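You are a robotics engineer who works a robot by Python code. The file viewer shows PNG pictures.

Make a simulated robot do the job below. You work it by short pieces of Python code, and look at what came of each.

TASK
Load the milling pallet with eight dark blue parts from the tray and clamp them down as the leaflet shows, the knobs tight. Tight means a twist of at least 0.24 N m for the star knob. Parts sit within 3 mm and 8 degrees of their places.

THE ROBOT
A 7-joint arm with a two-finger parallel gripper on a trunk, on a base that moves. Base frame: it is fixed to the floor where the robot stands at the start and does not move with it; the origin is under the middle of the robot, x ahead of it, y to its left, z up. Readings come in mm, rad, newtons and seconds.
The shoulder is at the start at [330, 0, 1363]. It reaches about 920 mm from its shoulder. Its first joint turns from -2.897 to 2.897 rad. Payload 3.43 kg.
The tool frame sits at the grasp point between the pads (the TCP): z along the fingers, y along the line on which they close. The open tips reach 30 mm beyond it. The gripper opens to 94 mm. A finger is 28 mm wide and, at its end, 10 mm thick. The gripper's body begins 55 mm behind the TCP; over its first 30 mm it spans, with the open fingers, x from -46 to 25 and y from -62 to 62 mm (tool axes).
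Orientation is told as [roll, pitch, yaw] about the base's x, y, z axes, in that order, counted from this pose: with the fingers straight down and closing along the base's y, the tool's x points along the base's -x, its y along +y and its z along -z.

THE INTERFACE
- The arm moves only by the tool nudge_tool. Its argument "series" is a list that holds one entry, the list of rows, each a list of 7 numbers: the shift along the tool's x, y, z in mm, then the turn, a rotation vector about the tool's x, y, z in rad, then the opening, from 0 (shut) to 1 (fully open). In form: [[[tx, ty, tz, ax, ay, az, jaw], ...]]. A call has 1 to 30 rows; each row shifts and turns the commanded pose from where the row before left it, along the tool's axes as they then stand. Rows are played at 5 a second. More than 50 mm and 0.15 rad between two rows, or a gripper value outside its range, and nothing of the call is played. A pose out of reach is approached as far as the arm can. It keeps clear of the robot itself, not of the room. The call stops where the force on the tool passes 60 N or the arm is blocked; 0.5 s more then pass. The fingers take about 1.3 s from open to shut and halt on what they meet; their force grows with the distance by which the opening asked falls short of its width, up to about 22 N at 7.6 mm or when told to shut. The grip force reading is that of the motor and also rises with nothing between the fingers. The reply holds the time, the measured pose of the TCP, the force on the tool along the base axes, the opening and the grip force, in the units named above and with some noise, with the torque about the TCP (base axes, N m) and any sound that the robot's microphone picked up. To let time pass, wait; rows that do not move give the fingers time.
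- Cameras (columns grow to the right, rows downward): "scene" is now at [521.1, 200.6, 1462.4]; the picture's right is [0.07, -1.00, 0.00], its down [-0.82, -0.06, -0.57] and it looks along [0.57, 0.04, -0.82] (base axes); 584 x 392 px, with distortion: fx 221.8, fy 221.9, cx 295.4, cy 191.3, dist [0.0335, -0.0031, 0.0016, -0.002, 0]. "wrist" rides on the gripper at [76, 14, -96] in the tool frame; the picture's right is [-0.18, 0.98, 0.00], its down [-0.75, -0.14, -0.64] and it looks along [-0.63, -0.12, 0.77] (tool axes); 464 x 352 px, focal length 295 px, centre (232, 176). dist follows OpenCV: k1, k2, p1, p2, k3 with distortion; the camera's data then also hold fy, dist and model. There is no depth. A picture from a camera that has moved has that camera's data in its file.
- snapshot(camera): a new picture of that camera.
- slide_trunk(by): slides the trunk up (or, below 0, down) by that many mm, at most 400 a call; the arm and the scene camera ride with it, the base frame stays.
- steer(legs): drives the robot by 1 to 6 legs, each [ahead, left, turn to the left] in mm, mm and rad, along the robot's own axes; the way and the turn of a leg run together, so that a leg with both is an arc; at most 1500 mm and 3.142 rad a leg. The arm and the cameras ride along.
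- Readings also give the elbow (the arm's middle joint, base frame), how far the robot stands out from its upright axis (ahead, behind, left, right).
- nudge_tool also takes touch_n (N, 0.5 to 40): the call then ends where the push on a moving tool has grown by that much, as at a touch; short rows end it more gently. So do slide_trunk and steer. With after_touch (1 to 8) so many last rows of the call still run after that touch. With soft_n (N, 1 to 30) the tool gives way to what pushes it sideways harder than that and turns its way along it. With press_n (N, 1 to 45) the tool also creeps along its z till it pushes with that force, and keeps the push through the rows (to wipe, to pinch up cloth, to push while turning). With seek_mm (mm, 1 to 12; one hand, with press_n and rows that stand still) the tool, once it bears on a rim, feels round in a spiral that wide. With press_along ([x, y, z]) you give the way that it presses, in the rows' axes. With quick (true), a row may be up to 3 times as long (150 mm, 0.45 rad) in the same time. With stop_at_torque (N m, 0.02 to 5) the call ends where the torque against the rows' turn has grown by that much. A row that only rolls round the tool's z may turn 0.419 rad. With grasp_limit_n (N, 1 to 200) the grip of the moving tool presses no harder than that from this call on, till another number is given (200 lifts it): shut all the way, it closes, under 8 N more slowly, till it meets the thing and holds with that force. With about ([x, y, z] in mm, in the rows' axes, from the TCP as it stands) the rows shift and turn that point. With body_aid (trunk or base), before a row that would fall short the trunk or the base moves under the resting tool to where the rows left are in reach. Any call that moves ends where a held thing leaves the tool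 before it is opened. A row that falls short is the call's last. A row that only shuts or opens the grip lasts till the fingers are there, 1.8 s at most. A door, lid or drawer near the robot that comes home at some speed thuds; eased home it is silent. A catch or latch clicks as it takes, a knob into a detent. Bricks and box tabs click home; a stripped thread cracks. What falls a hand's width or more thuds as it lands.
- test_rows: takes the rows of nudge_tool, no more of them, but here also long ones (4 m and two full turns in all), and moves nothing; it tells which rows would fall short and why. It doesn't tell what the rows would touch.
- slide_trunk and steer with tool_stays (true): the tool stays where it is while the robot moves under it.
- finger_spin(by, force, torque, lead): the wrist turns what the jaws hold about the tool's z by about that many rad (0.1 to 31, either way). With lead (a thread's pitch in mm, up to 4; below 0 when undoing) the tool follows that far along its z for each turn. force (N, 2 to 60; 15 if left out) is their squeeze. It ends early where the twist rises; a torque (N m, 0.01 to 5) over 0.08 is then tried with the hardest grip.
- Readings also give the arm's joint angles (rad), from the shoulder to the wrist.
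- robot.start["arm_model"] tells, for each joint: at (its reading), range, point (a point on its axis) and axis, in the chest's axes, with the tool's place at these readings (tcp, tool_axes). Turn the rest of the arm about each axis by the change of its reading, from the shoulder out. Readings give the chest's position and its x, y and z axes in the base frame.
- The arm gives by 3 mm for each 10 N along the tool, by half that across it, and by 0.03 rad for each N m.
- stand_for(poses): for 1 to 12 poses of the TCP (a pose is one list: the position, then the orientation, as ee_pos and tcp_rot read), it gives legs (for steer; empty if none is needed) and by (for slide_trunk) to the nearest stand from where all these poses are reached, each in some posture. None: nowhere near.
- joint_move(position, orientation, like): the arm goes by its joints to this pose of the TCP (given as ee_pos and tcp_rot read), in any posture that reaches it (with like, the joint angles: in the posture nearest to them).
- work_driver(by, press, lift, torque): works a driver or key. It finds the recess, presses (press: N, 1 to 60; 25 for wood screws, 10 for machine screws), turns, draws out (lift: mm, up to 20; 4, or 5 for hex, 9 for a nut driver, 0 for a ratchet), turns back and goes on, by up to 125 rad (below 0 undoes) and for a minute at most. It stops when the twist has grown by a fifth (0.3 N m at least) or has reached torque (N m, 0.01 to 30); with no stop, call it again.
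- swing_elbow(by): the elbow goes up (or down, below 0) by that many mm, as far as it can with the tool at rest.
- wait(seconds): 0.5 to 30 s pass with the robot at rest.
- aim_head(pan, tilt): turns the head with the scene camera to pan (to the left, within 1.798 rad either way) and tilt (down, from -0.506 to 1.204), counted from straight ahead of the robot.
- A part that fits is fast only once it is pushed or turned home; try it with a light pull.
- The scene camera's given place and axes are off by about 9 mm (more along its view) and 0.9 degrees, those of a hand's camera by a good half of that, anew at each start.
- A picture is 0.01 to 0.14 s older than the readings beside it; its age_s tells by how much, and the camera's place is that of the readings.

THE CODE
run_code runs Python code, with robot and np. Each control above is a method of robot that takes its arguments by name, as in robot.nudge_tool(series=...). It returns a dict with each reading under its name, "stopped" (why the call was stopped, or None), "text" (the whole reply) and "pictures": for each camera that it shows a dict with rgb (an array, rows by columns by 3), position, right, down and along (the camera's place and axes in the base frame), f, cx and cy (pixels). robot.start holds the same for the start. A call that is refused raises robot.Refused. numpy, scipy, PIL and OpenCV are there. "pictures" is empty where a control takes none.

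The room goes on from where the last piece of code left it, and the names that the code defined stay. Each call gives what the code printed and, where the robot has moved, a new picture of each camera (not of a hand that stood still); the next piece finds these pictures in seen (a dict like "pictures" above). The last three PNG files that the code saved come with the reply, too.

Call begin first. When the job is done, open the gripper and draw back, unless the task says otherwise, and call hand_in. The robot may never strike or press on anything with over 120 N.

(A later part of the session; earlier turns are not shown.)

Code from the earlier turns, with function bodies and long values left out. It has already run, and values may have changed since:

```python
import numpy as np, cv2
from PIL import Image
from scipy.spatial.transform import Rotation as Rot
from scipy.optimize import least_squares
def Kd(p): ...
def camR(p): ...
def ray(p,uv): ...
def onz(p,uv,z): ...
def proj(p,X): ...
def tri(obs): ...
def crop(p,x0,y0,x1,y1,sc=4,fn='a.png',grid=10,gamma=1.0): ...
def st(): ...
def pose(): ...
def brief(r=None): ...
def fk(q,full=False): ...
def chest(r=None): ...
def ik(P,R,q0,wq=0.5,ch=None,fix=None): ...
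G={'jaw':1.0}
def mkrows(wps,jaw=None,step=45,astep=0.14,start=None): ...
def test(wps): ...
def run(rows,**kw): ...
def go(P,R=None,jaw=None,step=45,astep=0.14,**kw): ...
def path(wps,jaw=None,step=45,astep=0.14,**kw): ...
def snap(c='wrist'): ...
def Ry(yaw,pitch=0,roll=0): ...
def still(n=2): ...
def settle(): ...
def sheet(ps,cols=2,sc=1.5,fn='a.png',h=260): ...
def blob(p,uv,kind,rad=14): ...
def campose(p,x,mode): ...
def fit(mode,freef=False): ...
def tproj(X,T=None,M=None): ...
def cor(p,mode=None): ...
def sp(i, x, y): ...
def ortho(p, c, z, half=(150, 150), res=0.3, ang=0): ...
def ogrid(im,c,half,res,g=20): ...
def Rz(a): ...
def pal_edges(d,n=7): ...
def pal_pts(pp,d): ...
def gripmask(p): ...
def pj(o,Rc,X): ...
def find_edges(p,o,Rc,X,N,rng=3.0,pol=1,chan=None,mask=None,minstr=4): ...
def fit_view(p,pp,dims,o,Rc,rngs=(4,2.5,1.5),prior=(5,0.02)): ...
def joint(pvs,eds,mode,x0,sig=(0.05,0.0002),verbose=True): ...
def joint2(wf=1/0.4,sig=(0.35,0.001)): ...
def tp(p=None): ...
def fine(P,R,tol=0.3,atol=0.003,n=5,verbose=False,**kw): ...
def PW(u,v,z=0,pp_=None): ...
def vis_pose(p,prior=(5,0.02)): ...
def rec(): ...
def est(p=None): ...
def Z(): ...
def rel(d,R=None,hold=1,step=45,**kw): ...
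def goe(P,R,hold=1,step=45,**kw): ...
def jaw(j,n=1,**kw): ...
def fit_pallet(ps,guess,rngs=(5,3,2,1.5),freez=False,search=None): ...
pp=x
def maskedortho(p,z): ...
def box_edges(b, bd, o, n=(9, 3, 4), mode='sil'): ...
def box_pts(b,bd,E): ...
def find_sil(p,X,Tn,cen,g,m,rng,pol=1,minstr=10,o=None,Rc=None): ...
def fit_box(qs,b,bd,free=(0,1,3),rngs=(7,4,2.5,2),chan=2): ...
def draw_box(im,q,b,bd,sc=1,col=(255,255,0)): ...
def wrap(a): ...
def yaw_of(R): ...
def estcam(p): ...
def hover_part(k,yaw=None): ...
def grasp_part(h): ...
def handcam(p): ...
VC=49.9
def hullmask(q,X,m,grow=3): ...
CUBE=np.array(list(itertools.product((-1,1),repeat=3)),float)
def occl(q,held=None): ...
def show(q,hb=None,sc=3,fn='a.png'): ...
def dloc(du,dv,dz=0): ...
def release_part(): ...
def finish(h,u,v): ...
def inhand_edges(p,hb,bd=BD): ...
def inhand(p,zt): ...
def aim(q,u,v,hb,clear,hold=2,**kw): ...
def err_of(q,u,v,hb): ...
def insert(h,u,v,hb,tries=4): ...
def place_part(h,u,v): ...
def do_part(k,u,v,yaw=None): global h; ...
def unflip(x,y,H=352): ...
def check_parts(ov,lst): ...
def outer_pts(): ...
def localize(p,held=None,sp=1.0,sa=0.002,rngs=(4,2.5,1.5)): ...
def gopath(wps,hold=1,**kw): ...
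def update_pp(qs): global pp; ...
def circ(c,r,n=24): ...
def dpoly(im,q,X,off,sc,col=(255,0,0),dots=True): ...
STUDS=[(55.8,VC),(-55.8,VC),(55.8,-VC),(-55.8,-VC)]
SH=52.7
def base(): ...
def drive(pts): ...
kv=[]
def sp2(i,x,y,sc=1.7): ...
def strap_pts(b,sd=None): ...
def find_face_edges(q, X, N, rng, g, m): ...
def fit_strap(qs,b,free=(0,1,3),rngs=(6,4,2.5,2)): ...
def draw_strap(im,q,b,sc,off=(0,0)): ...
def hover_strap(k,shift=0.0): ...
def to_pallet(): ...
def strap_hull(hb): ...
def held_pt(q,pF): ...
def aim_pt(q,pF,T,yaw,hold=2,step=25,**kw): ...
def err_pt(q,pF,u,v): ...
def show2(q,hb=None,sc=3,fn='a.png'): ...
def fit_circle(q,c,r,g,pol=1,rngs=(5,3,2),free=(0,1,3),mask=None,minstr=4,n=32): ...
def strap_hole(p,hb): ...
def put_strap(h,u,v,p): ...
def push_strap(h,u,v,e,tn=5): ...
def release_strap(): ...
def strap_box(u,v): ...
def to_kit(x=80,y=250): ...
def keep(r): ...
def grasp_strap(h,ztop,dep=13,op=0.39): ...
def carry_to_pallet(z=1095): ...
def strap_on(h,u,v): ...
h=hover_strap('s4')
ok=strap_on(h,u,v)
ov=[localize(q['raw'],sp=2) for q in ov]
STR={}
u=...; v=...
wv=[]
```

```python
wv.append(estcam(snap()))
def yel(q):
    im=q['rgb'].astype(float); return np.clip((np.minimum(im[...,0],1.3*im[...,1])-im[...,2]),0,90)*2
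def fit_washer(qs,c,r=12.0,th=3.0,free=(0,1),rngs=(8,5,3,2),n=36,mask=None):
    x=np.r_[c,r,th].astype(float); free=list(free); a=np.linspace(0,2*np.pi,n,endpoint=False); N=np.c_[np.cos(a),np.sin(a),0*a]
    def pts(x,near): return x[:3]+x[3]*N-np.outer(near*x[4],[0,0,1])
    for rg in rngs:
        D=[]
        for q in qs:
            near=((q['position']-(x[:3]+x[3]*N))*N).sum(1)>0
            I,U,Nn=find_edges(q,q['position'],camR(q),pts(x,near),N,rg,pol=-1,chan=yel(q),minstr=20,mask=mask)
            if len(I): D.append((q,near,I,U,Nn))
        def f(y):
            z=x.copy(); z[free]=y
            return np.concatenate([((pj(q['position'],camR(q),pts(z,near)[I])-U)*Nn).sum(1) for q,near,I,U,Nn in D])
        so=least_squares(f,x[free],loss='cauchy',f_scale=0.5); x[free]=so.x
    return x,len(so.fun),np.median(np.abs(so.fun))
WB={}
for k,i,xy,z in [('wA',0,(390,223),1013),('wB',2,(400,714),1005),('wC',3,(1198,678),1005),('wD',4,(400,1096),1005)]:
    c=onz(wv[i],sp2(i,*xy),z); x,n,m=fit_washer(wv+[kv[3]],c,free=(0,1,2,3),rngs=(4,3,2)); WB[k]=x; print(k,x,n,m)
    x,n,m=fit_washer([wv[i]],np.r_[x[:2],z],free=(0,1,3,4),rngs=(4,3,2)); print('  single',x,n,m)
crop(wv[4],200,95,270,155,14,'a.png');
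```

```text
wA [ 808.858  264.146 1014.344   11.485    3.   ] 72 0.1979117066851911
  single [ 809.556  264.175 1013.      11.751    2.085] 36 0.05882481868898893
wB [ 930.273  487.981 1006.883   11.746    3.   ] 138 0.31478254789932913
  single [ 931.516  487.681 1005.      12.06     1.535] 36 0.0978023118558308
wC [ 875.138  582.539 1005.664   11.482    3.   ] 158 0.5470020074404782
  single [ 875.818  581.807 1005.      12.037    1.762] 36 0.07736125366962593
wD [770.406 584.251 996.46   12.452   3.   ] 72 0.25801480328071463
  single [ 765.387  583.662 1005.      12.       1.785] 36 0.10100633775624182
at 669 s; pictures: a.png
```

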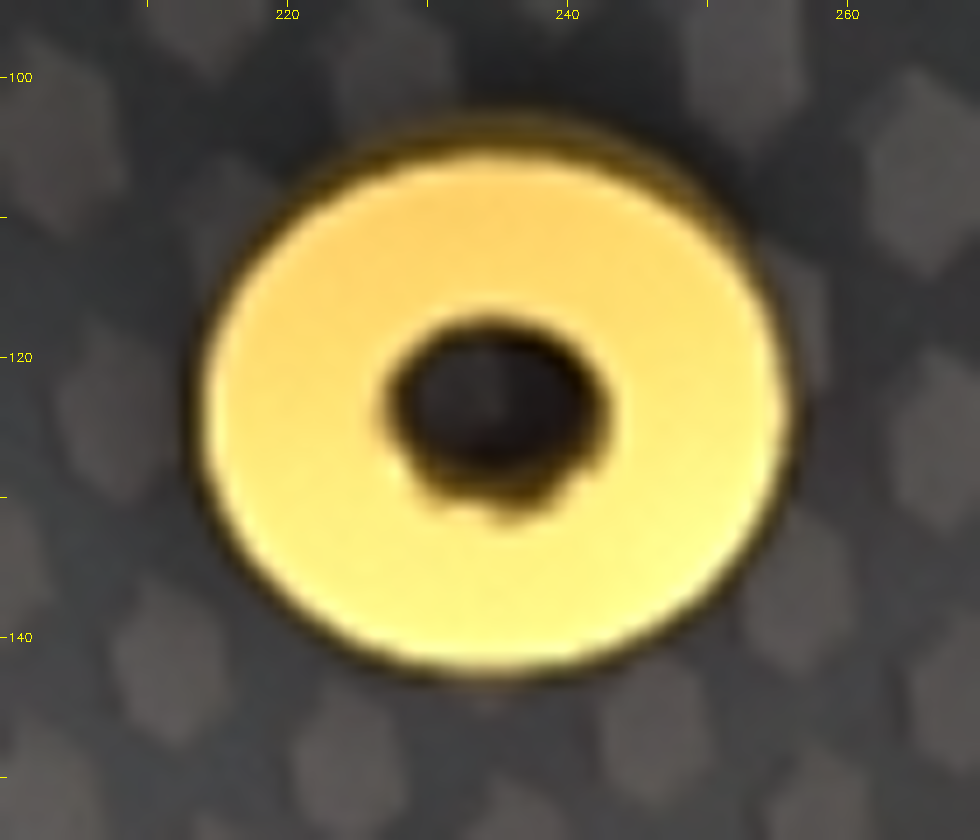

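```python
def fit_washer(qs,c,r=11.9,free=(0,1),rngs=(8,5,3,2),n=40,mask=None,pitch=0.0):
    x=np.r_[c,r,pitch].astype(float); free=list(free); a=np.linspace(0,2*np.pi,n,endpoint=False); N=np.c_[np.cos(a),np.sin(a),0*a]
    def pts(x): return x[:3]+x[3]*N@Rot.from_euler('y',x[4]).as_matrix().T
    for rg in rngs:
        D=[]
        for q in qs:
            d=q['position']-pts(x); near=(d*N).sum(1)/np.linalg.norm(d,axis=1)
            G_=q['rgb'][...,1].astype(float)
            for sel,ch,ms in ((np.where(near>0.2)[0],G_,12),(np.where(near<-0.05)[0],yel(q),15)):
                if not len(sel): continue
                I,U,Nn=find_edges(q,q['position'],camR(q),pts(x)[sel],N[sel],rg,pol=-1,chan=ch,minstr=ms,mask=mask)
                if len(I): D.append((q,sel[I],U,Nn))
        def f(y):
            z=x.copy(); z[free]=y
            return np.concatenate([((pj(q['position'],camR(q),pts(z)[I])-U)*Nn).sum(1) for q,I,U,Nn in D])
        so=least_squares(f,x[free],loss='cauchy',f_scale=0.5,x_scale='jac'); x[free]=so.x
    return x,len(so.fun),np.median(np.abs(so.fun))
WP={'wA':(809,264.2,1013.0),'wB':(931.5,487.7,1005.0),'wC':(875.8,581.8,1005.0),'wD':(765.4,583.7,1005.0)}
def wim(q,x,sc=5,half=(70,50),hand=False):
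    qq=handcam(q) if hand else q
    c=proj(qq,x[:3]).astype(int); x0,y0=max(0,c[0]-half[0]),max(0,c[1]-half[1]); im=crop(qq,x0,y0,x0+2*half[0],y0+2*half[1],sc,None,grid=0)
    dpoly(im,qq,circ(x[:3],x[3],24),[x0,y0],sc); dpoly(im,qq,circ(x[:3],4.5,12),[x0,y0],sc); return im
def pick_washer(k,yaw,op=0.35):
    c=np.array(WP[k],float); G['jaw']=0.5; P,_=est(); h={}
    gopath([((P[0],P[1],max(P[2],1090)),yaw_of(pose()[1])),((c[0],c[1],1090),yaw),((c[0],c[1],c[2]+55),yaw)],hold=2)
    q=estcam(snap()); x,n,m=fit_washer([q],c); print('hover',x,n,round(m,2))
    if n<15 or m>0.7: raise RuntimeError('poor fit')
    G['jaw']=op; run(mkrows([((x[0],x[1],c[2]+37),Ry(yaw))],start=(q['P'],q['R']),step=15)+[Z()]*3)
    q=estcam(snap()); x,n,m=fit_washer([q],x[:3],rngs=(4,3,2)); d=x[:2]-q['P'][:2]; print('second',x,d,n,round(m,2)); h['im']=wim(q,x)
    if np.abs(d).max()>3: raise RuntimeError('off')
    if np.abs(d).max()>0.6: rel([d[0],d[1],0],hold=2)
    r=rel([0,0,c[2]+20-q['P'][2]],hold=0,step=2,touch_n=2.5)
    if not r.get('stopped'): raise RuntimeError('no touch')
    h['pre']=estcam(snap()); h['ztouch']=h['pre']['P'][2]-30; print('tips at',h['ztouch'],st()['wrist_force'])
    if h['ztouch']>c[2]-1.5: raise RuntimeError('touched high')
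    jaw(0.0); still(3); h['w']=st()['width']; print('grip',st()['width'],st()['grip_force'],st()['wrist_force'])
    if not 20<h['w']<26: raise RuntimeError('odd width')
    rel([0,0,6],step=3,hold=0); keep(robot.wait(seconds=3)); rel([0,0,14],step=5,hold=0); keep(robot.wait(seconds=2)); h['held']=snap(); brief()
    x,n,m=fit_washer([handcam(h['held'])],[0,0,-26.5],free=(0,1,2),rngs=(6,4,2.5,2)); print('in hand',x,n,round(m,2)); h['hx']=x; h['im2']=wim(h['held'],x,hand=True)
    return h
h=pick_washer('wD',0.2); Image.fromarray(np.hstack([h['im'],h['im2']])).save('a.png')
```

```text
hover [ 765.929  583.52  1005.      11.9      0.   ] 34 0.11
second [ 766.44   582.459 1005.      11.9      0.   ] [ 0.701 -0.887] 34 0.05
STOPPED: stopped in row 9: the force on the tool changed by as much as was asked; the commanded pos
tips at 999.438436894196 [-0.7, -0.7, 1.5]
grip 20.8 22.3 [0.3, 0.6, 1.5]
t 683.0 pos [765.6, 581.8, 1049.1] rot [-0.002, -0.002, 0.195] F [0.1, -0.8, -0.1] T [0.03, -0.02, 0.02] w 20.6 g 22.1 q [0.319, 1.513, -1.85, 2.154, 1.365, -1.374, 1.663] elb [761.0, 243.7, 1326.7]
in hand [ -1.572  -0.146 -25.119  11.9     0.   ] 17 0.03
at 683 s; pictures: scene, wrist, a.png
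```

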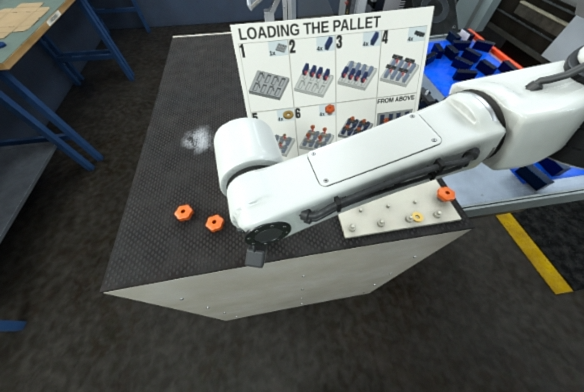

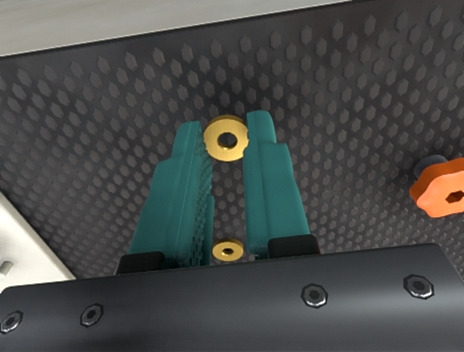

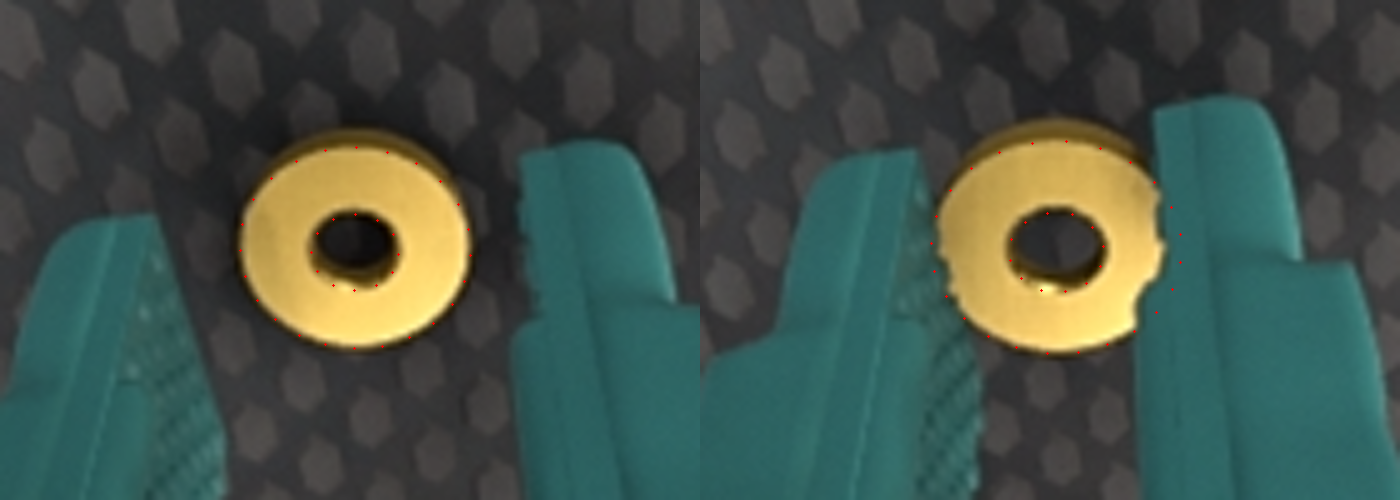

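```python
def washer_hull(x): return np.array([x[:3]+np.array([a*13,b*13,(c-1)*2]) for a,b,c in CUBE])
def washer_in_hand(p,z=-25.8):
    qh=handcam(p); x,n,m=fit_washer([qh],[0,0,z],free=(0,1),rngs=(6,4,2.5,2))
    xh,nh,mh=fit_circle(qh,x[:3],4.5,yel(qh),rngs=(3,2,2),minstr=15,free=(0,1,3))
    print('washer',x[:3],n,round(m,2),'hole',xh,nh,round(mh,2))
    if nh>12 and abs(xh[1]-x[1])<1: x[1]=0.5*(x[1]+xh[1])
    return x
def stud_seen(q,u,v,mask=None):
    g=q['rgb'].astype(float).mean(2)
    return fit_circle(q,PW(u,v,SH),3.2,g,pol=0,rngs=(2.5,2,1.5),free=(0,1),mask=mask)
def hover_stud(u,v,z=115,yaw=None):
    yaw=pp[3] if yaw is None else yaw
    gopath([(PW(u,min(v-90,-40),max(z,135)),yaw),(PW(u,v,z),yaw)],hold=3); return snap()
def show3(q,x,sc=3,fn='a.png'):
    im=show2(q,None,sc,None); dpoly(im,handcam(q),circ(x[:3],4.5,12),[0,0],sc,(255,0,255))
    if fn: Image.fromarray(im).save(fn)
    return im
rel([0,0,1085-est()[0][2]],step=12); carry_to_pallet(1085); u,v=55.8,VC
p=hover_stud(u,v); x=washer_in_hand(p); held=washer_hull(x)
q=localize(p,held,sp=2,sa=0.003,rngs=(6,4,2.5,1.5)); print(err_pt(q,x[:3],u,v),q['n'],q['m'],q['dx']); show3(q,x); brief()
```

```text
base [422.3, -60.8, -0.001] tcp [1305.0, -141.5, 1088.4] w 20.4
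washer [ -2.071  -0.066 -25.8  ] 10 0.22 hole [ -1.941  -0.072 -25.8     4.488] 32 0.07
[-1.677  0.423 89.19 ] 36 0.31457662012358933 [ 0.335  0.077 -0.889]
t 697.7 pos [1305.2, 157.1, 1038.6] rot [-0.003, -0.001, 0.201] F [0.8, -0.8, 0.4] T [0.04, 0.02, -0.02] w 20.4 g 22.0 q [0.264, 1.482, -1.796, 1.534, 1.485, -1.344, 1.089] elb [1116.3, -120.7, 1322.1]
at 698 s; pictures: scene, wrist, a.png
```

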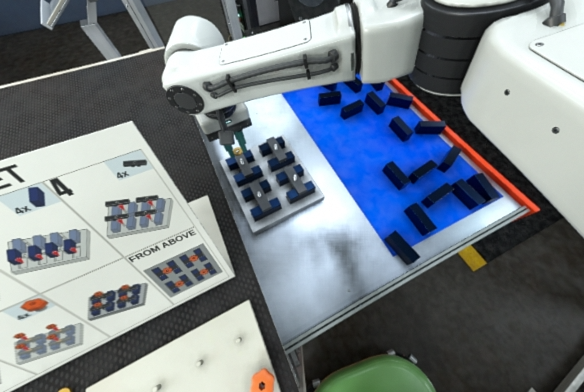

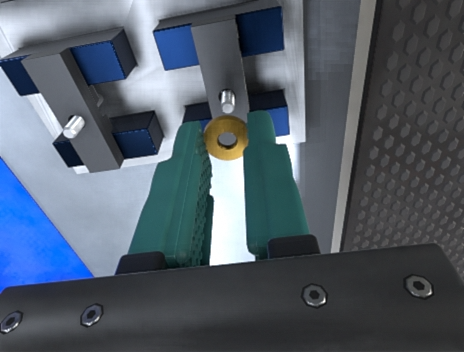

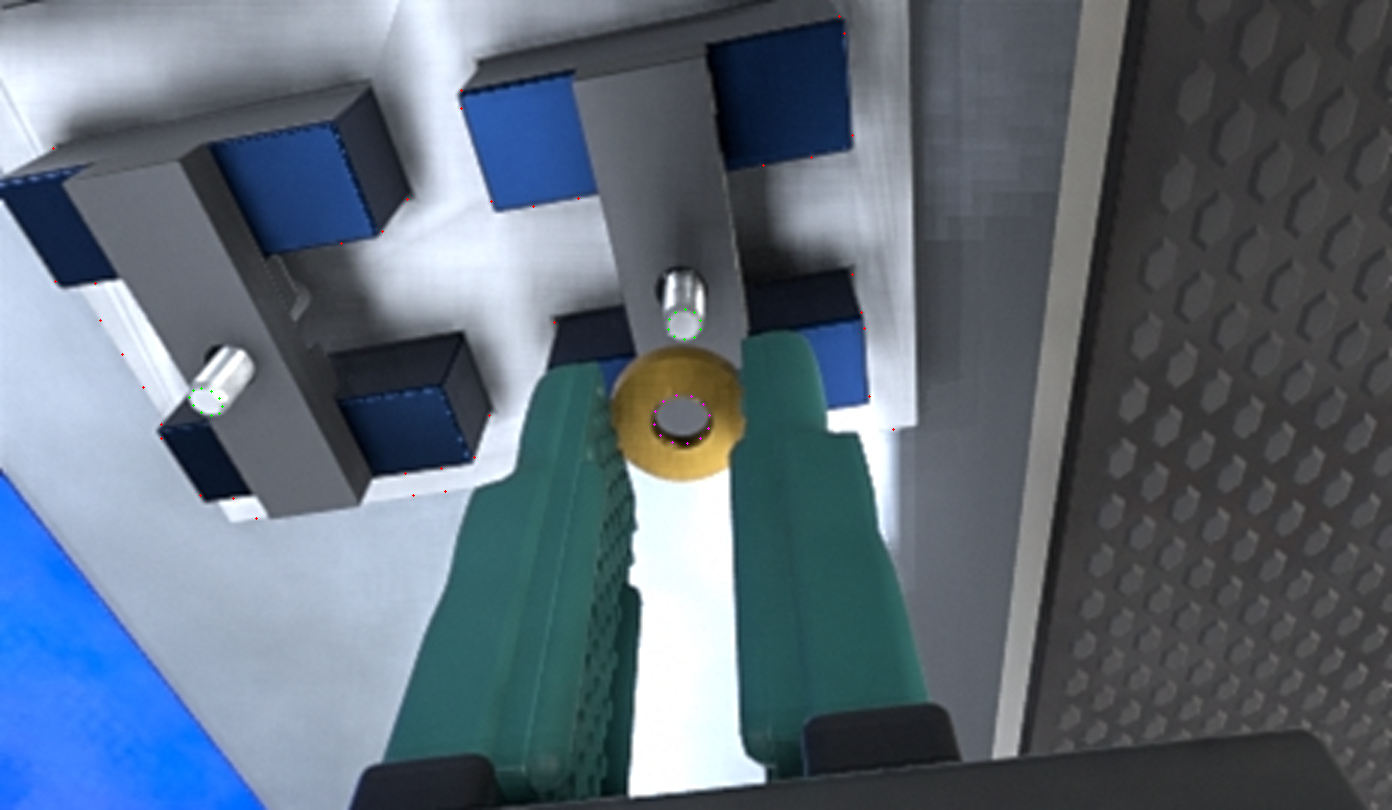

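```python
def put_washer(h,u,v,p):
    x=washer_in_hand(p); held=washer_hull(x); pF=x[:3]; yaw=pp[3]; h['x']=x
    q=localize(p,held,sp=2,sa=0.003,rngs=(6,4,2.5,1.5))
    aim_pt(q,pF,PW(u,v,SH+9),yaw,step=12)
    for it in range(4):
        q=localize(snap(),held,sp=1.5); e=err_pt(q,pF,u,v); print(' low',e,q['n'],round(q['m'],2),q['dx'])
        if (np.abs(e[:2]).max()<0.5) or it==3: break
        aim_pt(q,pF,PW(u,v,SH+7.5),yaw)
    h['low']=q
    r=rel([0,0,-e[2]+38],hold=0,step=2,touch_n=2.5)
    q=localize(snap(),held,sp=1.5); e=err_pt(q,pF,u,v); print(' end',e,q['n'],round(q['m'],2),st()['wrist_force'],st()['width']); h['end']=q
    return e
e=put_washer(h,u,v,p)
Image.fromarray(np.hstack([wim(h['low'],h['x'],hand=True),wim(h['end'],h['x'],hand=True)])).save('a.png')
```

```text
washer [ -2.071  -0.066 -25.8  ] 10 0.22 hole [ -1.941  -0.072 -25.8     4.488] 32 0.07
 low [-0.895  0.068 60.719] 30 0.22 [ 0.029  0.445 -0.268]
 low [ 0.177 -0.428 60.914] 32 0.29 [-0.762 -0.113 -0.893]
STOPPED: stopped in row 12: the force on the tool changed by as much as was asked; the commanded po
 end [ 1.087 -0.208 40.29 ] 26 0.23 [-0.4, -1.0, 2.0] 20.8
at 703 s; pictures: scene, wrist, a.png
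```

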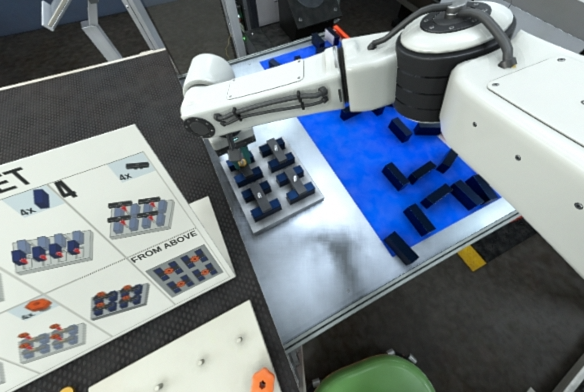

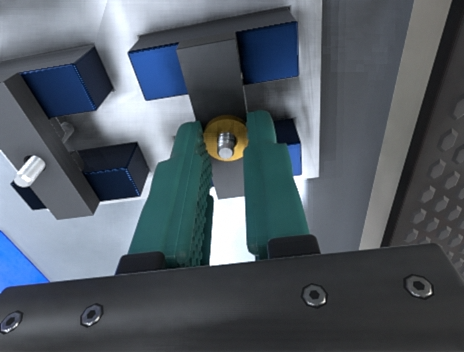

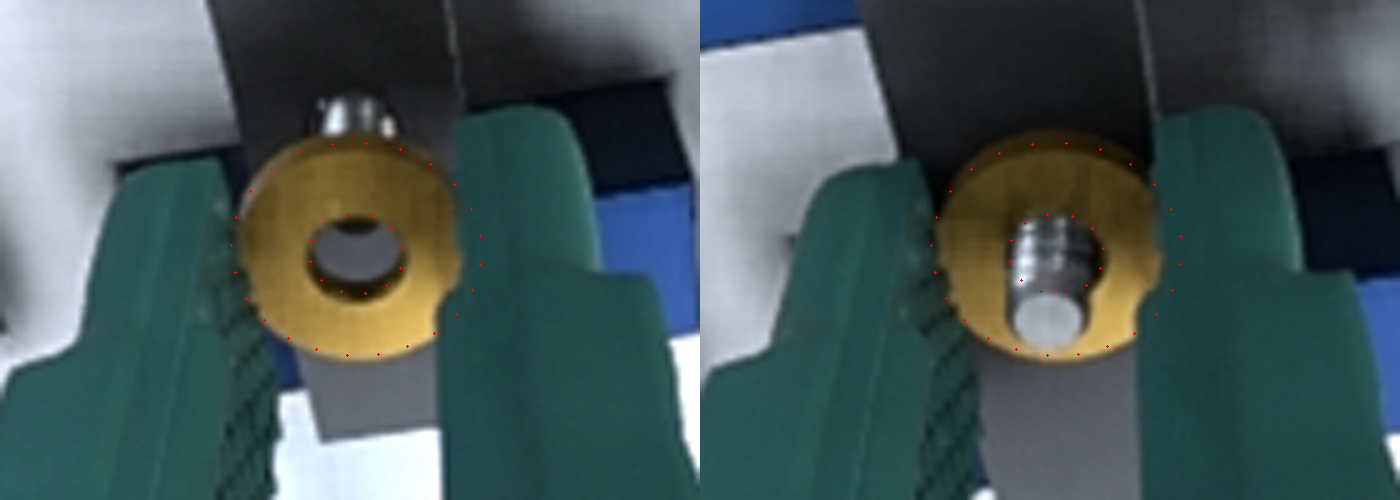

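```python
def release_washer():
    jaw(0.35); still(1); rel([0,0,25],step=10,hold=0); rel([0,0,55],hold=2)
def check_washer(u,v):
    q=localize(snap(),sp=2); x,n,m=fit_washer([q],PW(u,v,41),free=(0,1,2),rngs=(4,3,2)); print('washer on pallet',Rz(pp[3]).T@(x[:3]-PW(u,v)),n,round(m,2)); return wim(q,x)
release_washer(); im=check_washer(u,v)
to_kit(60,330); h=pick_washer('wC',0.2); Image.fromarray(np.hstack([im,h['im2']])).save('a.png')
```

```text
washer on pallet [ 1.622 -0.68  39.561] 31 0.09
base [63.2, 328.1, -0.007] tcp [833.5, 354.3, 1130.1] w 32.6
hover [ 876.903  581.674 1005.      11.9      0.   ] 34 0.29
second [ 875.203  582.854 1005.      11.9      0.   ] [-1.993  0.817] 34 0.06
STOPPED: stopped in row 8: the force on the tool changed by as much as was asked; the commanded pos
tips at 999.9642667602086 [-0.1, -0.5, 1.5]
grip 20.7 21.6 [-0.2, 0.2, 1.2]
t 729.4 pos [876.1, 581.1, 1049.2] rot [-0.001, -0.002, 0.201] F [-0.1, -0.3, -0.5] T [-0.02, -0.04, 0.0] w 20.7 g 22.0 q [0.264, 1.403, -1.772, 1.749, 1.367, -1.405, 1.314] elb [752.5, 267.3, 1315.5]
in hand [  0.251  -0.179 -25.617  11.9     0.   ] 16 0.07
at 729 s; pictures: scene, wrist, a.png
```

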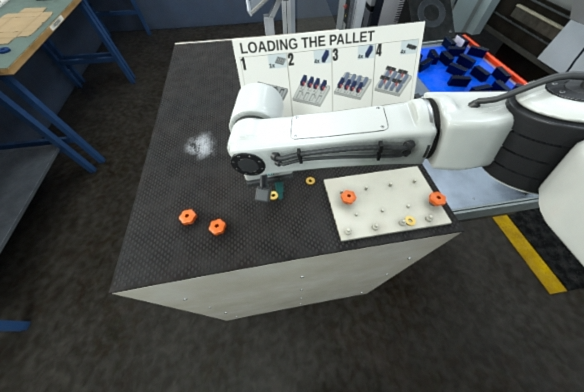

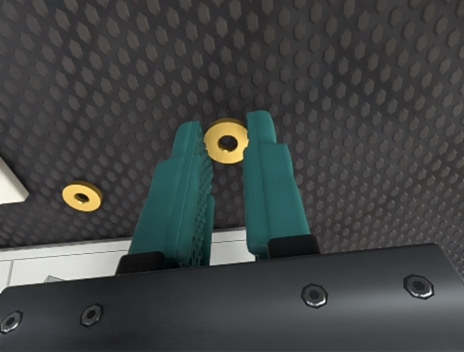

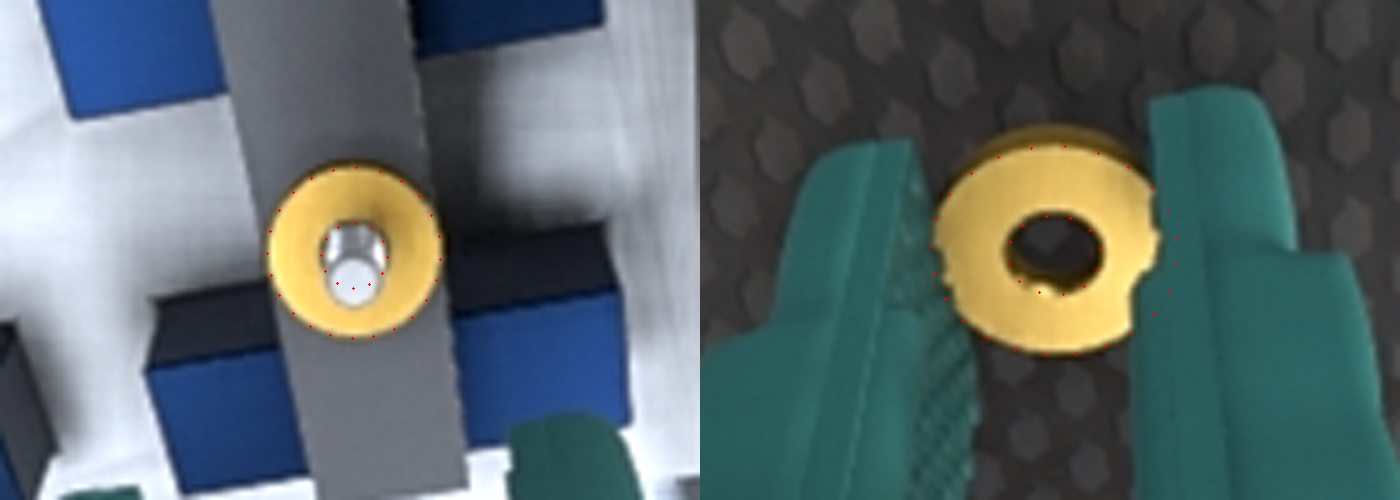

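```python
def put_washer(h,u,v,p):
    if st()['width']<18: raise RuntimeError('empty')
    x0,_,_=fit_washer([handcam(h['held'])],[h['hx'][0],0,-25.4],free=(0,1),rngs=(3,2,2))
    f=lambda p_:fit_circle(handcam(p_),x0[:3],4.5,yel(handcam(p_)),rngs=(4,3,2,2),minstr=15,free=(0,1,3))[0]
    d=(f(p)-f(h['held']))[:2]; x=x0.copy(); x[:2]+=d*0.7; x[0]+=0.2; print('washer',x0[:3],'creep',d)
    held=washer_hull(x); pF=x[:3]; yaw=pp[3]; h['x']=x
    q=localize(p,held,sp=2,sa=0.003,rngs=(6,4,2.5,1.5))
    aim_pt(q,pF,PW(u,v,SH+9),yaw,step=12)
    for k in range(3):
        for it in range(4):
            q=localize(snap(),held,sp=1.5); e=err_pt(q,pF,u,v); print(' low',e,q['n'],round(q['m'],2),q['dx'])
            if (np.abs(e[:2]).max()<0.5) or it==3: break
            aim_pt(q,pF,PW(u,v,SH+7.5),yaw)
        h['low']=q
        r=rel([0,0,-e[2]+38],hold=0,step=2,touch_n=2.5)
        q=localize(snap(),held,sp=1.5); e=err_pt(q,pF,u,v); print(' end',e,q['n'],round(q['m'],2),st()['wrist_force'],st()['width']); h['end']=q
        if e[2]<54: break
        aim_pt(q,pF,PW(u,v,SH+8),yaw)
    for k in range(2):
        if 43<e[2]<54:
            r=rel([0,0,-e[2]+38],hold=0,step=2,touch_n=3.5)
            q=localize(snap(),held,sp=1.5); e=err_pt(q,pF,u,v); print(' end',e,q['n'],round(q['m'],2),st()['wrist_force'],st()['width']); h['end']=q
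    return e
def washer_on(h,u,v):
    rel([0,0,1085-est()[0][2]],step=12); carry_to_pallet(1085)
    p=hover_stud(u,v); e=put_washer(h,u,v,p); ims=[wim(h['end'],h['x'],hand=True)]
    ok=e[2]<43
    if ok: release_washer(); ims.append(check_washer(u,v))
    Image.fromarray(np.hstack(ims)).save('a.png'); return ok
print(washer_on(h,-55.8,VC))
```

```text
base [424.5, -54.7, 0.003] tcp [1314.6, -128.9, 1083.5] w 20.7
washer [  0.12   -0.142 -25.4  ] creep [-0.42   0.151]
 low [ 0.764 -0.696 62.222] 40 0.37 [ 0.498 -0.985 -0.863]
 low [ 0.408 -0.135 60.131] 36 0.28 [-0.068 -1.362 -0.928]
STOPPED: stopped in row 6: the force on the tool changed by as much as was asked; the commanded pos
 end [ 0.773  0.088 53.538] 33 0.18 [0.3, 0.6, -0.4] 20.7
STOPPED: stopped in row 4: the force on the tool changed by as much as was asked; the commanded pos
 end [ 1.059 -0.845 50.26 ] 30 0.28 [-0.3, 0.8, -0.1] 20.7
STOPPED: stopped in row 7: the force on the tool changed by as much as was asked; the commanded pos
 end [ 2.019 -0.888 40.234] 20 0.23 [-0.5, 0.0, 1.0] 20.7
washer on pallet [ 1.391 -0.619 40.562] 32 0.08
True
at 754 s; pictures: scene, wrist, a.png
```

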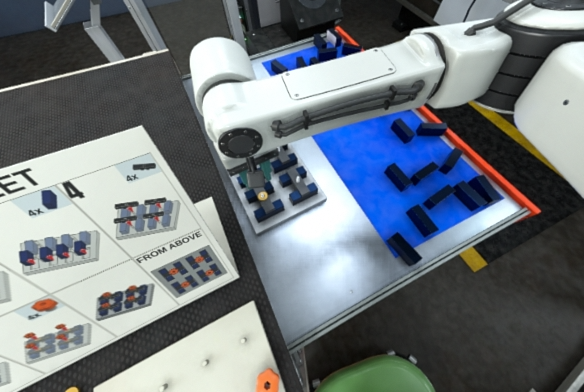

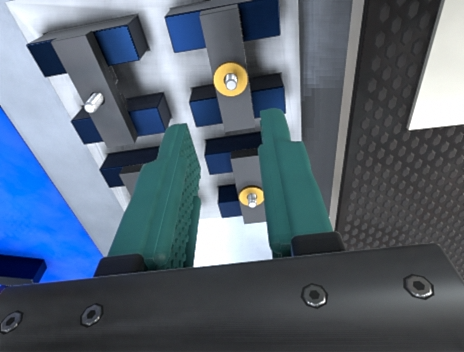

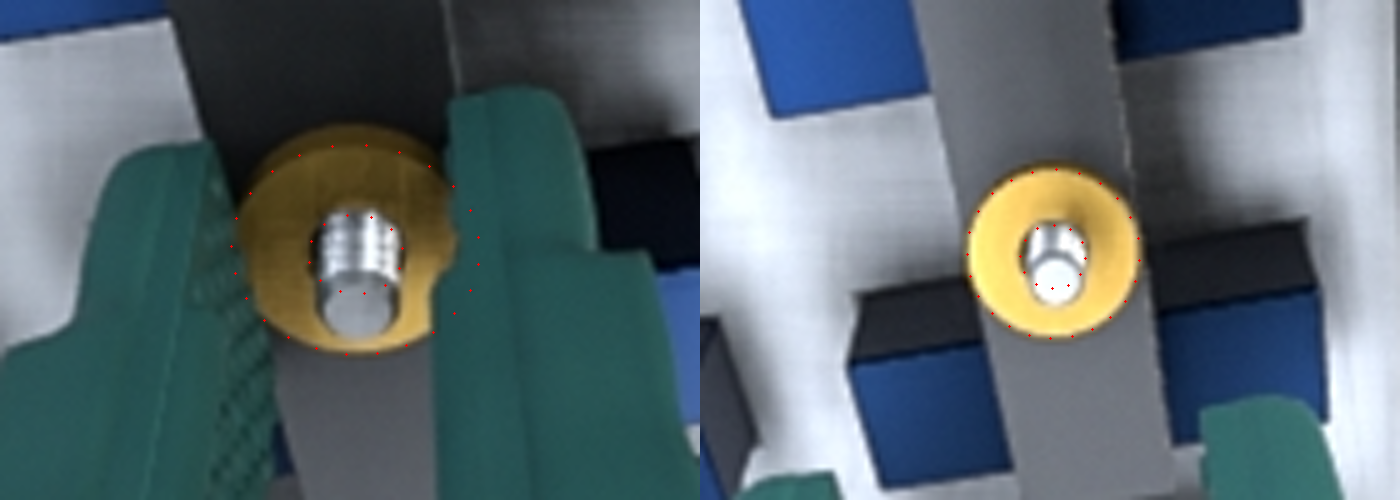

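```python
print(onz(wv[2],sp2(2,305,730),1008),onz(wv[2],sp2(2,230,590),1008),onz(wv[2],sp2(2,400,808),1001))
to_kit(80,300); h=pick_washer('wB',0.17,op=0.34); Image.fromarray(np.hstack([h['im'],h['im2']])).save('b.png')
print(washer_on(h,55.8,-VC))
```

```text
[ 930.019  452.746 1008.   ] [ 874.724  445.881 1008.   ] [ 984.485  478.856 1001.   ]
base [82.5, 296.8, -0.0] tcp [851.5, 326.2, 1129.0] w 32.6
hover [ 931.801  487.36  1005.      11.9      0.   ] 32 0.03
second [ 930.701  488.016 1005.      11.9      0.   ] [-0.881  0.667] 34 0.26
STOPPED: stopped in row 8: the force on the tool changed by as much as was asked; the commanded pos
tips at 999.8484109768772 [0.1, -0.5, 1.0]
grip 20.8 21.7 [-0.4, 0.8, 1.6]
t 775.9 pos [932.1, 488.4, 1048.3] rot [0.0, 0.001, 0.169] F [0.1, -0.3, 0.1] T [0.03, 0.01, 0.02] w 20.8 g 22.3 q [0.398, 1.361, -1.682, 1.724, 1.346, -1.494, 1.178] elb [763.4, 189.7, 1286.3]
in hand [  0.981  -0.318 -26.812  11.9     0.   ] 16 0.07
base [415.5, -58.1, -0.006] tcp [1285.4, -106.1, 1084.0] w 20.8
washer [  0.139  -0.088 -25.4  ] creep [-0.085 -0.033]
 low [ 0.289  0.292 61.536] 31 0.4 [ 0.311 -0.196 -1.593]
STOPPED: stopped in row 6: the force on the tool changed by as much as was asked; the commanded pos
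 end [ 1.225 -0.483 53.259] 22 0.42 [0.3, 1.3, -0.5] 20.8
STOPPED: stopped in row 8: the force on the tool changed by as much as was asked; the commanded pos
 end [ 1.044 -0.101 40.073] 28 0.42 [-0.3, 0.4, 2.5] 20.8
washer on pallet [ 1.063 -0.246 38.253] 30 0.06
True
at 797 s; pictures: scene, wrist, b.png, a.png
```

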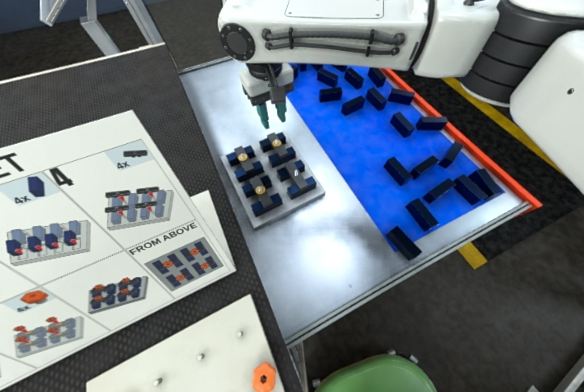

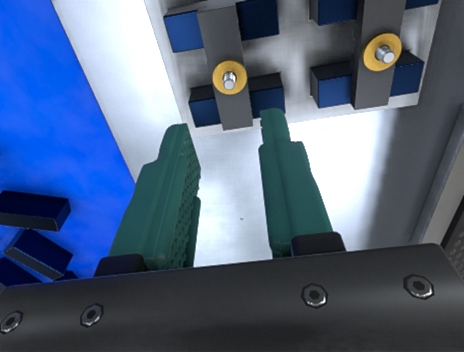

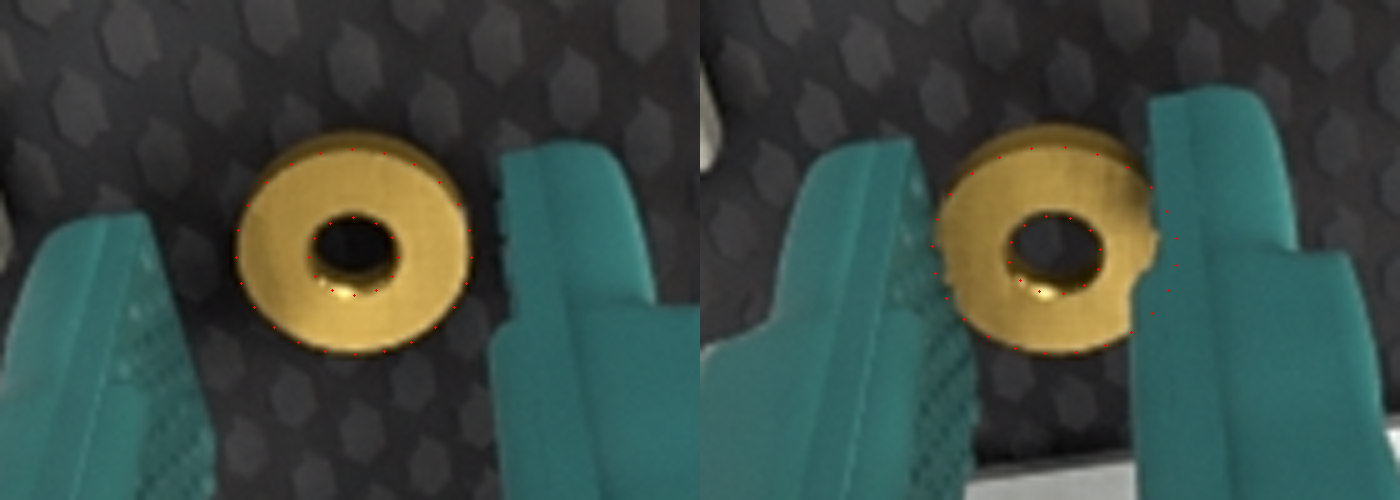

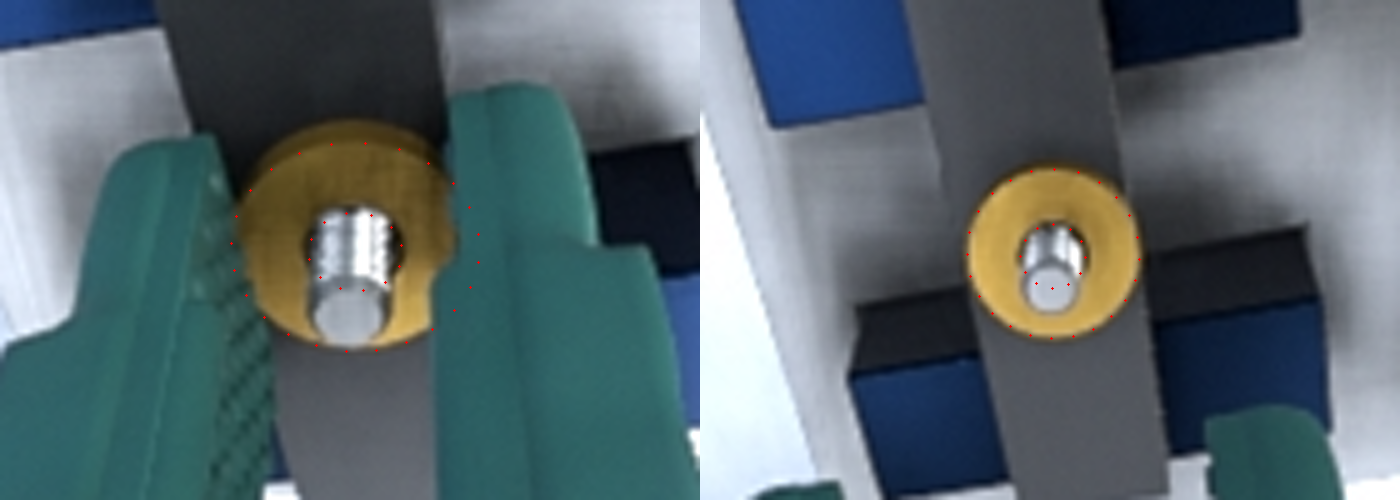

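```python
pg=onz(wv[0],sp2(0,449,208),1015); pg2=onz(wv[0],sp2(0,381,312),1017); print(pg,pg2)
ya=np.arctan2(pg[1]-264.2,pg[0]-809); print(ya,np.hypot(pg[1]-264.2,pg[0]-809))
to_kit(50,250); h=pick_washer('wA',float(ya),op=0.34); Image.fromarray(np.hstack([h['im'],h['im2']])).save('b.png')
```

```text
[ 803.04   283.773 1015.   ] [ 843.707  258.369 1017.   ]
1.8663868539653423 20.460789423825716
base [49.6, 250.0, 0.009] tcp [815.0, 284.4, 1129.7] w 32.9
hover [ 808.264  264.419 1013.      11.9      0.   ] 32 0.37
second [ 808.524  264.944 1013.      11.9      0.   ] [ 0.738 -1.112] 32 0.38
STOPPED: stopped in row 8: the force on the tool changed by as much as was asked; the commanded pos
tips at 1007.791945427161 [-0.3, -0.2, 1.1]
grip 21.8 21.6 [0.4, -0.5, 1.3]
t 821.5 pos [810.8, 265.2, 1059.5] rot [-0.002, 0.0, 1.868] F [0.7, -0.5, -0.5] T [-0.01, 0.01, 0.0] w 21.8 g 21.5 q [0.958, 1.415, -1.778, 2.211, 1.321, -1.499, -0.579] elb [623.7, -22.0, 1296.2]
in hand [  4.122  -0.488 -29.745  11.9     0.   ] 9 0.04
at 821 s; pictures: scene, wrist, b.png
```

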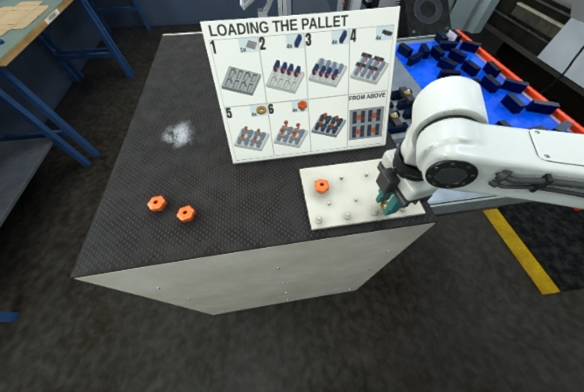

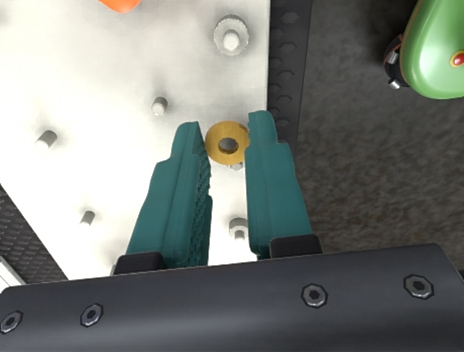

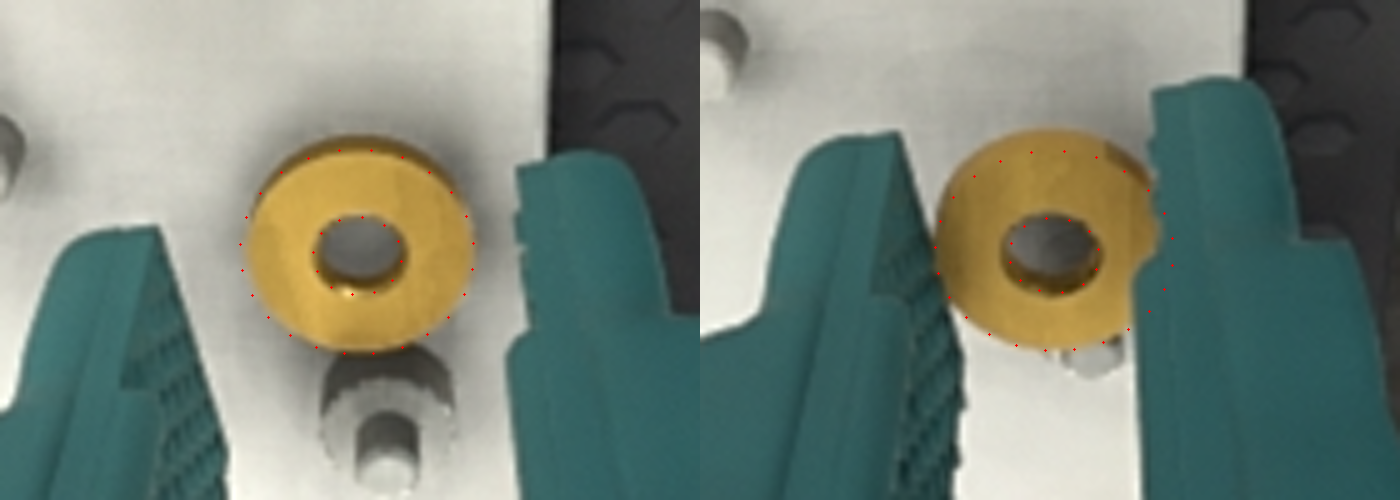

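```python
p=snap(); qh=handcam(p)
def fit_washer_sil(q,c,th=3.0,r=11.7,free=(0,1)):
    x=np.r_[c,r,th].astype(float); free=list(free); a=np.linspace(0,2*np.pi,48,endpoint=False); N=np.c_[np.cos(a),np.sin(a),0*a]
    near=((q['position']-(x[:3]+r*N))*N).sum(1)>0; pts=lambda x:x[:3]+x[3]*N-np.outer(near*x[4],[0,0,1])
    for rg in (6,4,2.5,2):
        I,U,Nn=find_edges(q,q['position'],camR(q),pts(x),N,rg,pol=-1,chan=yel(q),minstr=15)
        def f(y):
            z=x.copy(); z[free]=y; return ((pj(q['position'],camR(q),pts(z)[I])-U)*Nn).sum(1)
        so=least_squares(f,x[free],loss='cauchy',f_scale=0.5); x[free]=so.x
    return x,len(I),np.median(np.abs(so.fun))
x,n,m=fit_washer_sil(qh,[1,0,-25.4],free=(0,1,4)); print(x,n,m)
print(fit_circle(qh,x[:3],4.5,yel(qh),rngs=(4,3,2,2),minstr=15,free=(0,1,3)))
im=crop(p,185,105,275,185,10,None); dpoly(im,qh,circ(x[:3],11.7,24),[185,105],10)
Image.fromarray(im).save('a.png')
```

```text
[  1.18    0.041 -25.4    11.7     3.549] 24 0.08398245117990558
(array([  0.02 ,  -0.049, -25.4  ,   3.635]), 32, np.float64(0.3636381238176751))
at 821 s; pictures: a.png
```

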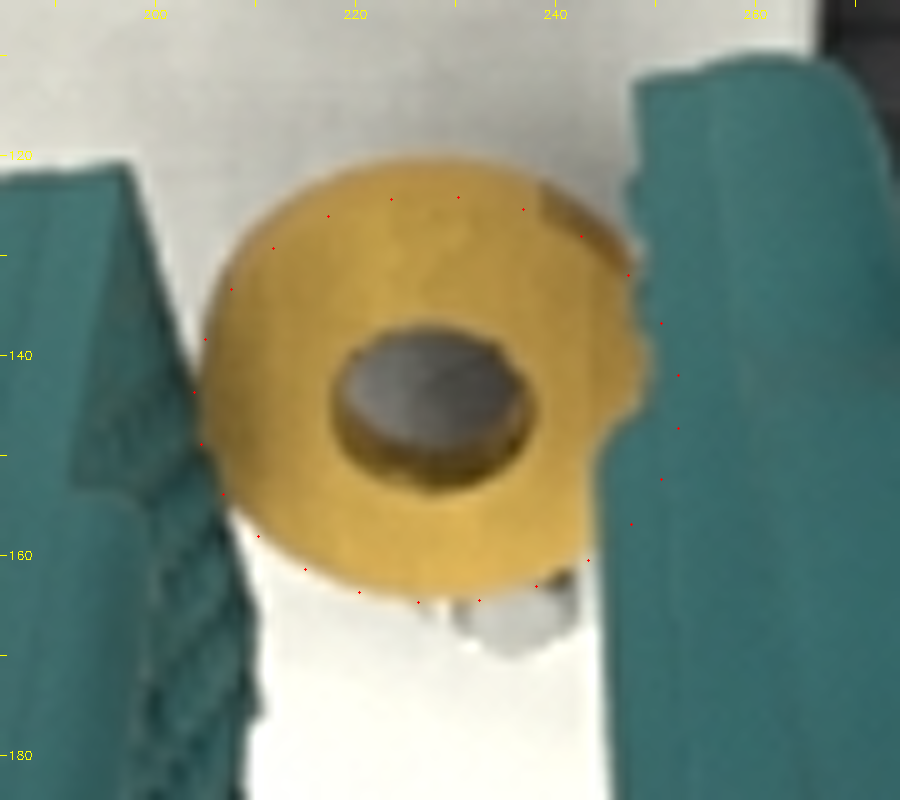

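```python
h['x0']=x.copy()
import inspect
def put_washer(h,u,v,p):
    if st()['width']<18: raise RuntimeError('empty')
    x0=h['x0']; x,n,m=fit_washer_sil(handcam(p),x0[:3],th=3.5); print('washer',x0[:3],x[:3],n,m)
    if n<10 or np.abs(x[:2]-x0[:2]).max()>1.5: x=x0.copy()
    x[:2]=0.5*(x[:2]+x0[:2]); x[0]-=0.3
    held=washer_hull(x); pF=x[:3]; yaw=pp[3]; h['x']=x
    q=localize(p,held,sp=2,sa=0.003,rngs=(6,4,2.5,1.5))
    aim_pt(q,pF,PW(u,v,SH+10),yaw,step=12)
    for k in range(3):
        for it in range(4):
            q=localize(snap(),held,sp=1.5); e=err_pt(q,pF,u,v); print(' low',e,q['n'],round(q['m'],2),q['dx'])
            if (np.abs(e[:2]).max()<0.5) or it==3: break
            aim_pt(q,pF,PW(u,v,SH+8.5),yaw)
        h['low']=q
        r=rel([0,0,-e[2]+38],hold=0,step=2,touch_n=2.5)
        q=localize(snap(),held,sp=1.5); e=err_pt(q,pF,u,v); print(' end',e,q['n'],round(q['m'],2),st()['wrist_force'],st()['width']); h['end']=q
        if e[2]<54: break
        aim_pt(q,pF,PW(u,v,SH+9),yaw)
    for k in range(2):
        if 43.5<e[2]<54:
            r=rel([0,0,-e[2]+38],hold=0,step=2,touch_n=3.5)
            q=localize(snap(),held,sp=1.5); e=err_pt(q,pF,u,v); print(' end',e,q['n'],round(q['m'],2),st()['wrist_force'],st()['width']); h['end']=q
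    return e
print(washer_on(h,-55.8,-VC))
```

```text
base [425.9, -60.2, 0.011] tcp [1321.5, -65.6, 1083.8] w 21.8
washer [  1.18    0.041 -25.4  ] [  1.457   0.192 -25.4  ] 22 0.17518030777386678
 low [ 0.692 -0.03  62.804] 39 0.21 [ 0.921  0.543 -0.003]
 low [ 0.329 -1.068 61.081] 42 0.16 [ 0.607 -0.004 -0.328]
 low [-0.276 -0.661 61.68 ] 43 0.15 [ 0.755 -0.196 -0.072]
 low [-0.583  0.742 61.308] 40 0.2 [ 0.205 -0.491 -0.36 ]
STOPPED: stopped in row 6: the force on the tool changed by as much as was asked; the commanded pos
 end [-0.049  0.8   54.136] 39 0.26 [0.2, 0.0, 0.8] 21.8
 low [-0.939  0.235 61.681] 41 0.22 [ 0.772 -0.306 -0.402]
 low [ 0.088 -0.332 61.392] 39 0.19 [ 0.622  1.001 -0.38 ]
STOPPED: stopped in row 12: the force on the tool changed by as much as was asked; the commanded po
 end [ 0.494 -0.178 40.891] 32 0.22 [0.0, -0.2, 0.9] 21.8
washer on pallet [ 0.652 -0.477 40.483] 30 0.12
True
at 848 s; pictures: scene, wrist, a.png
```

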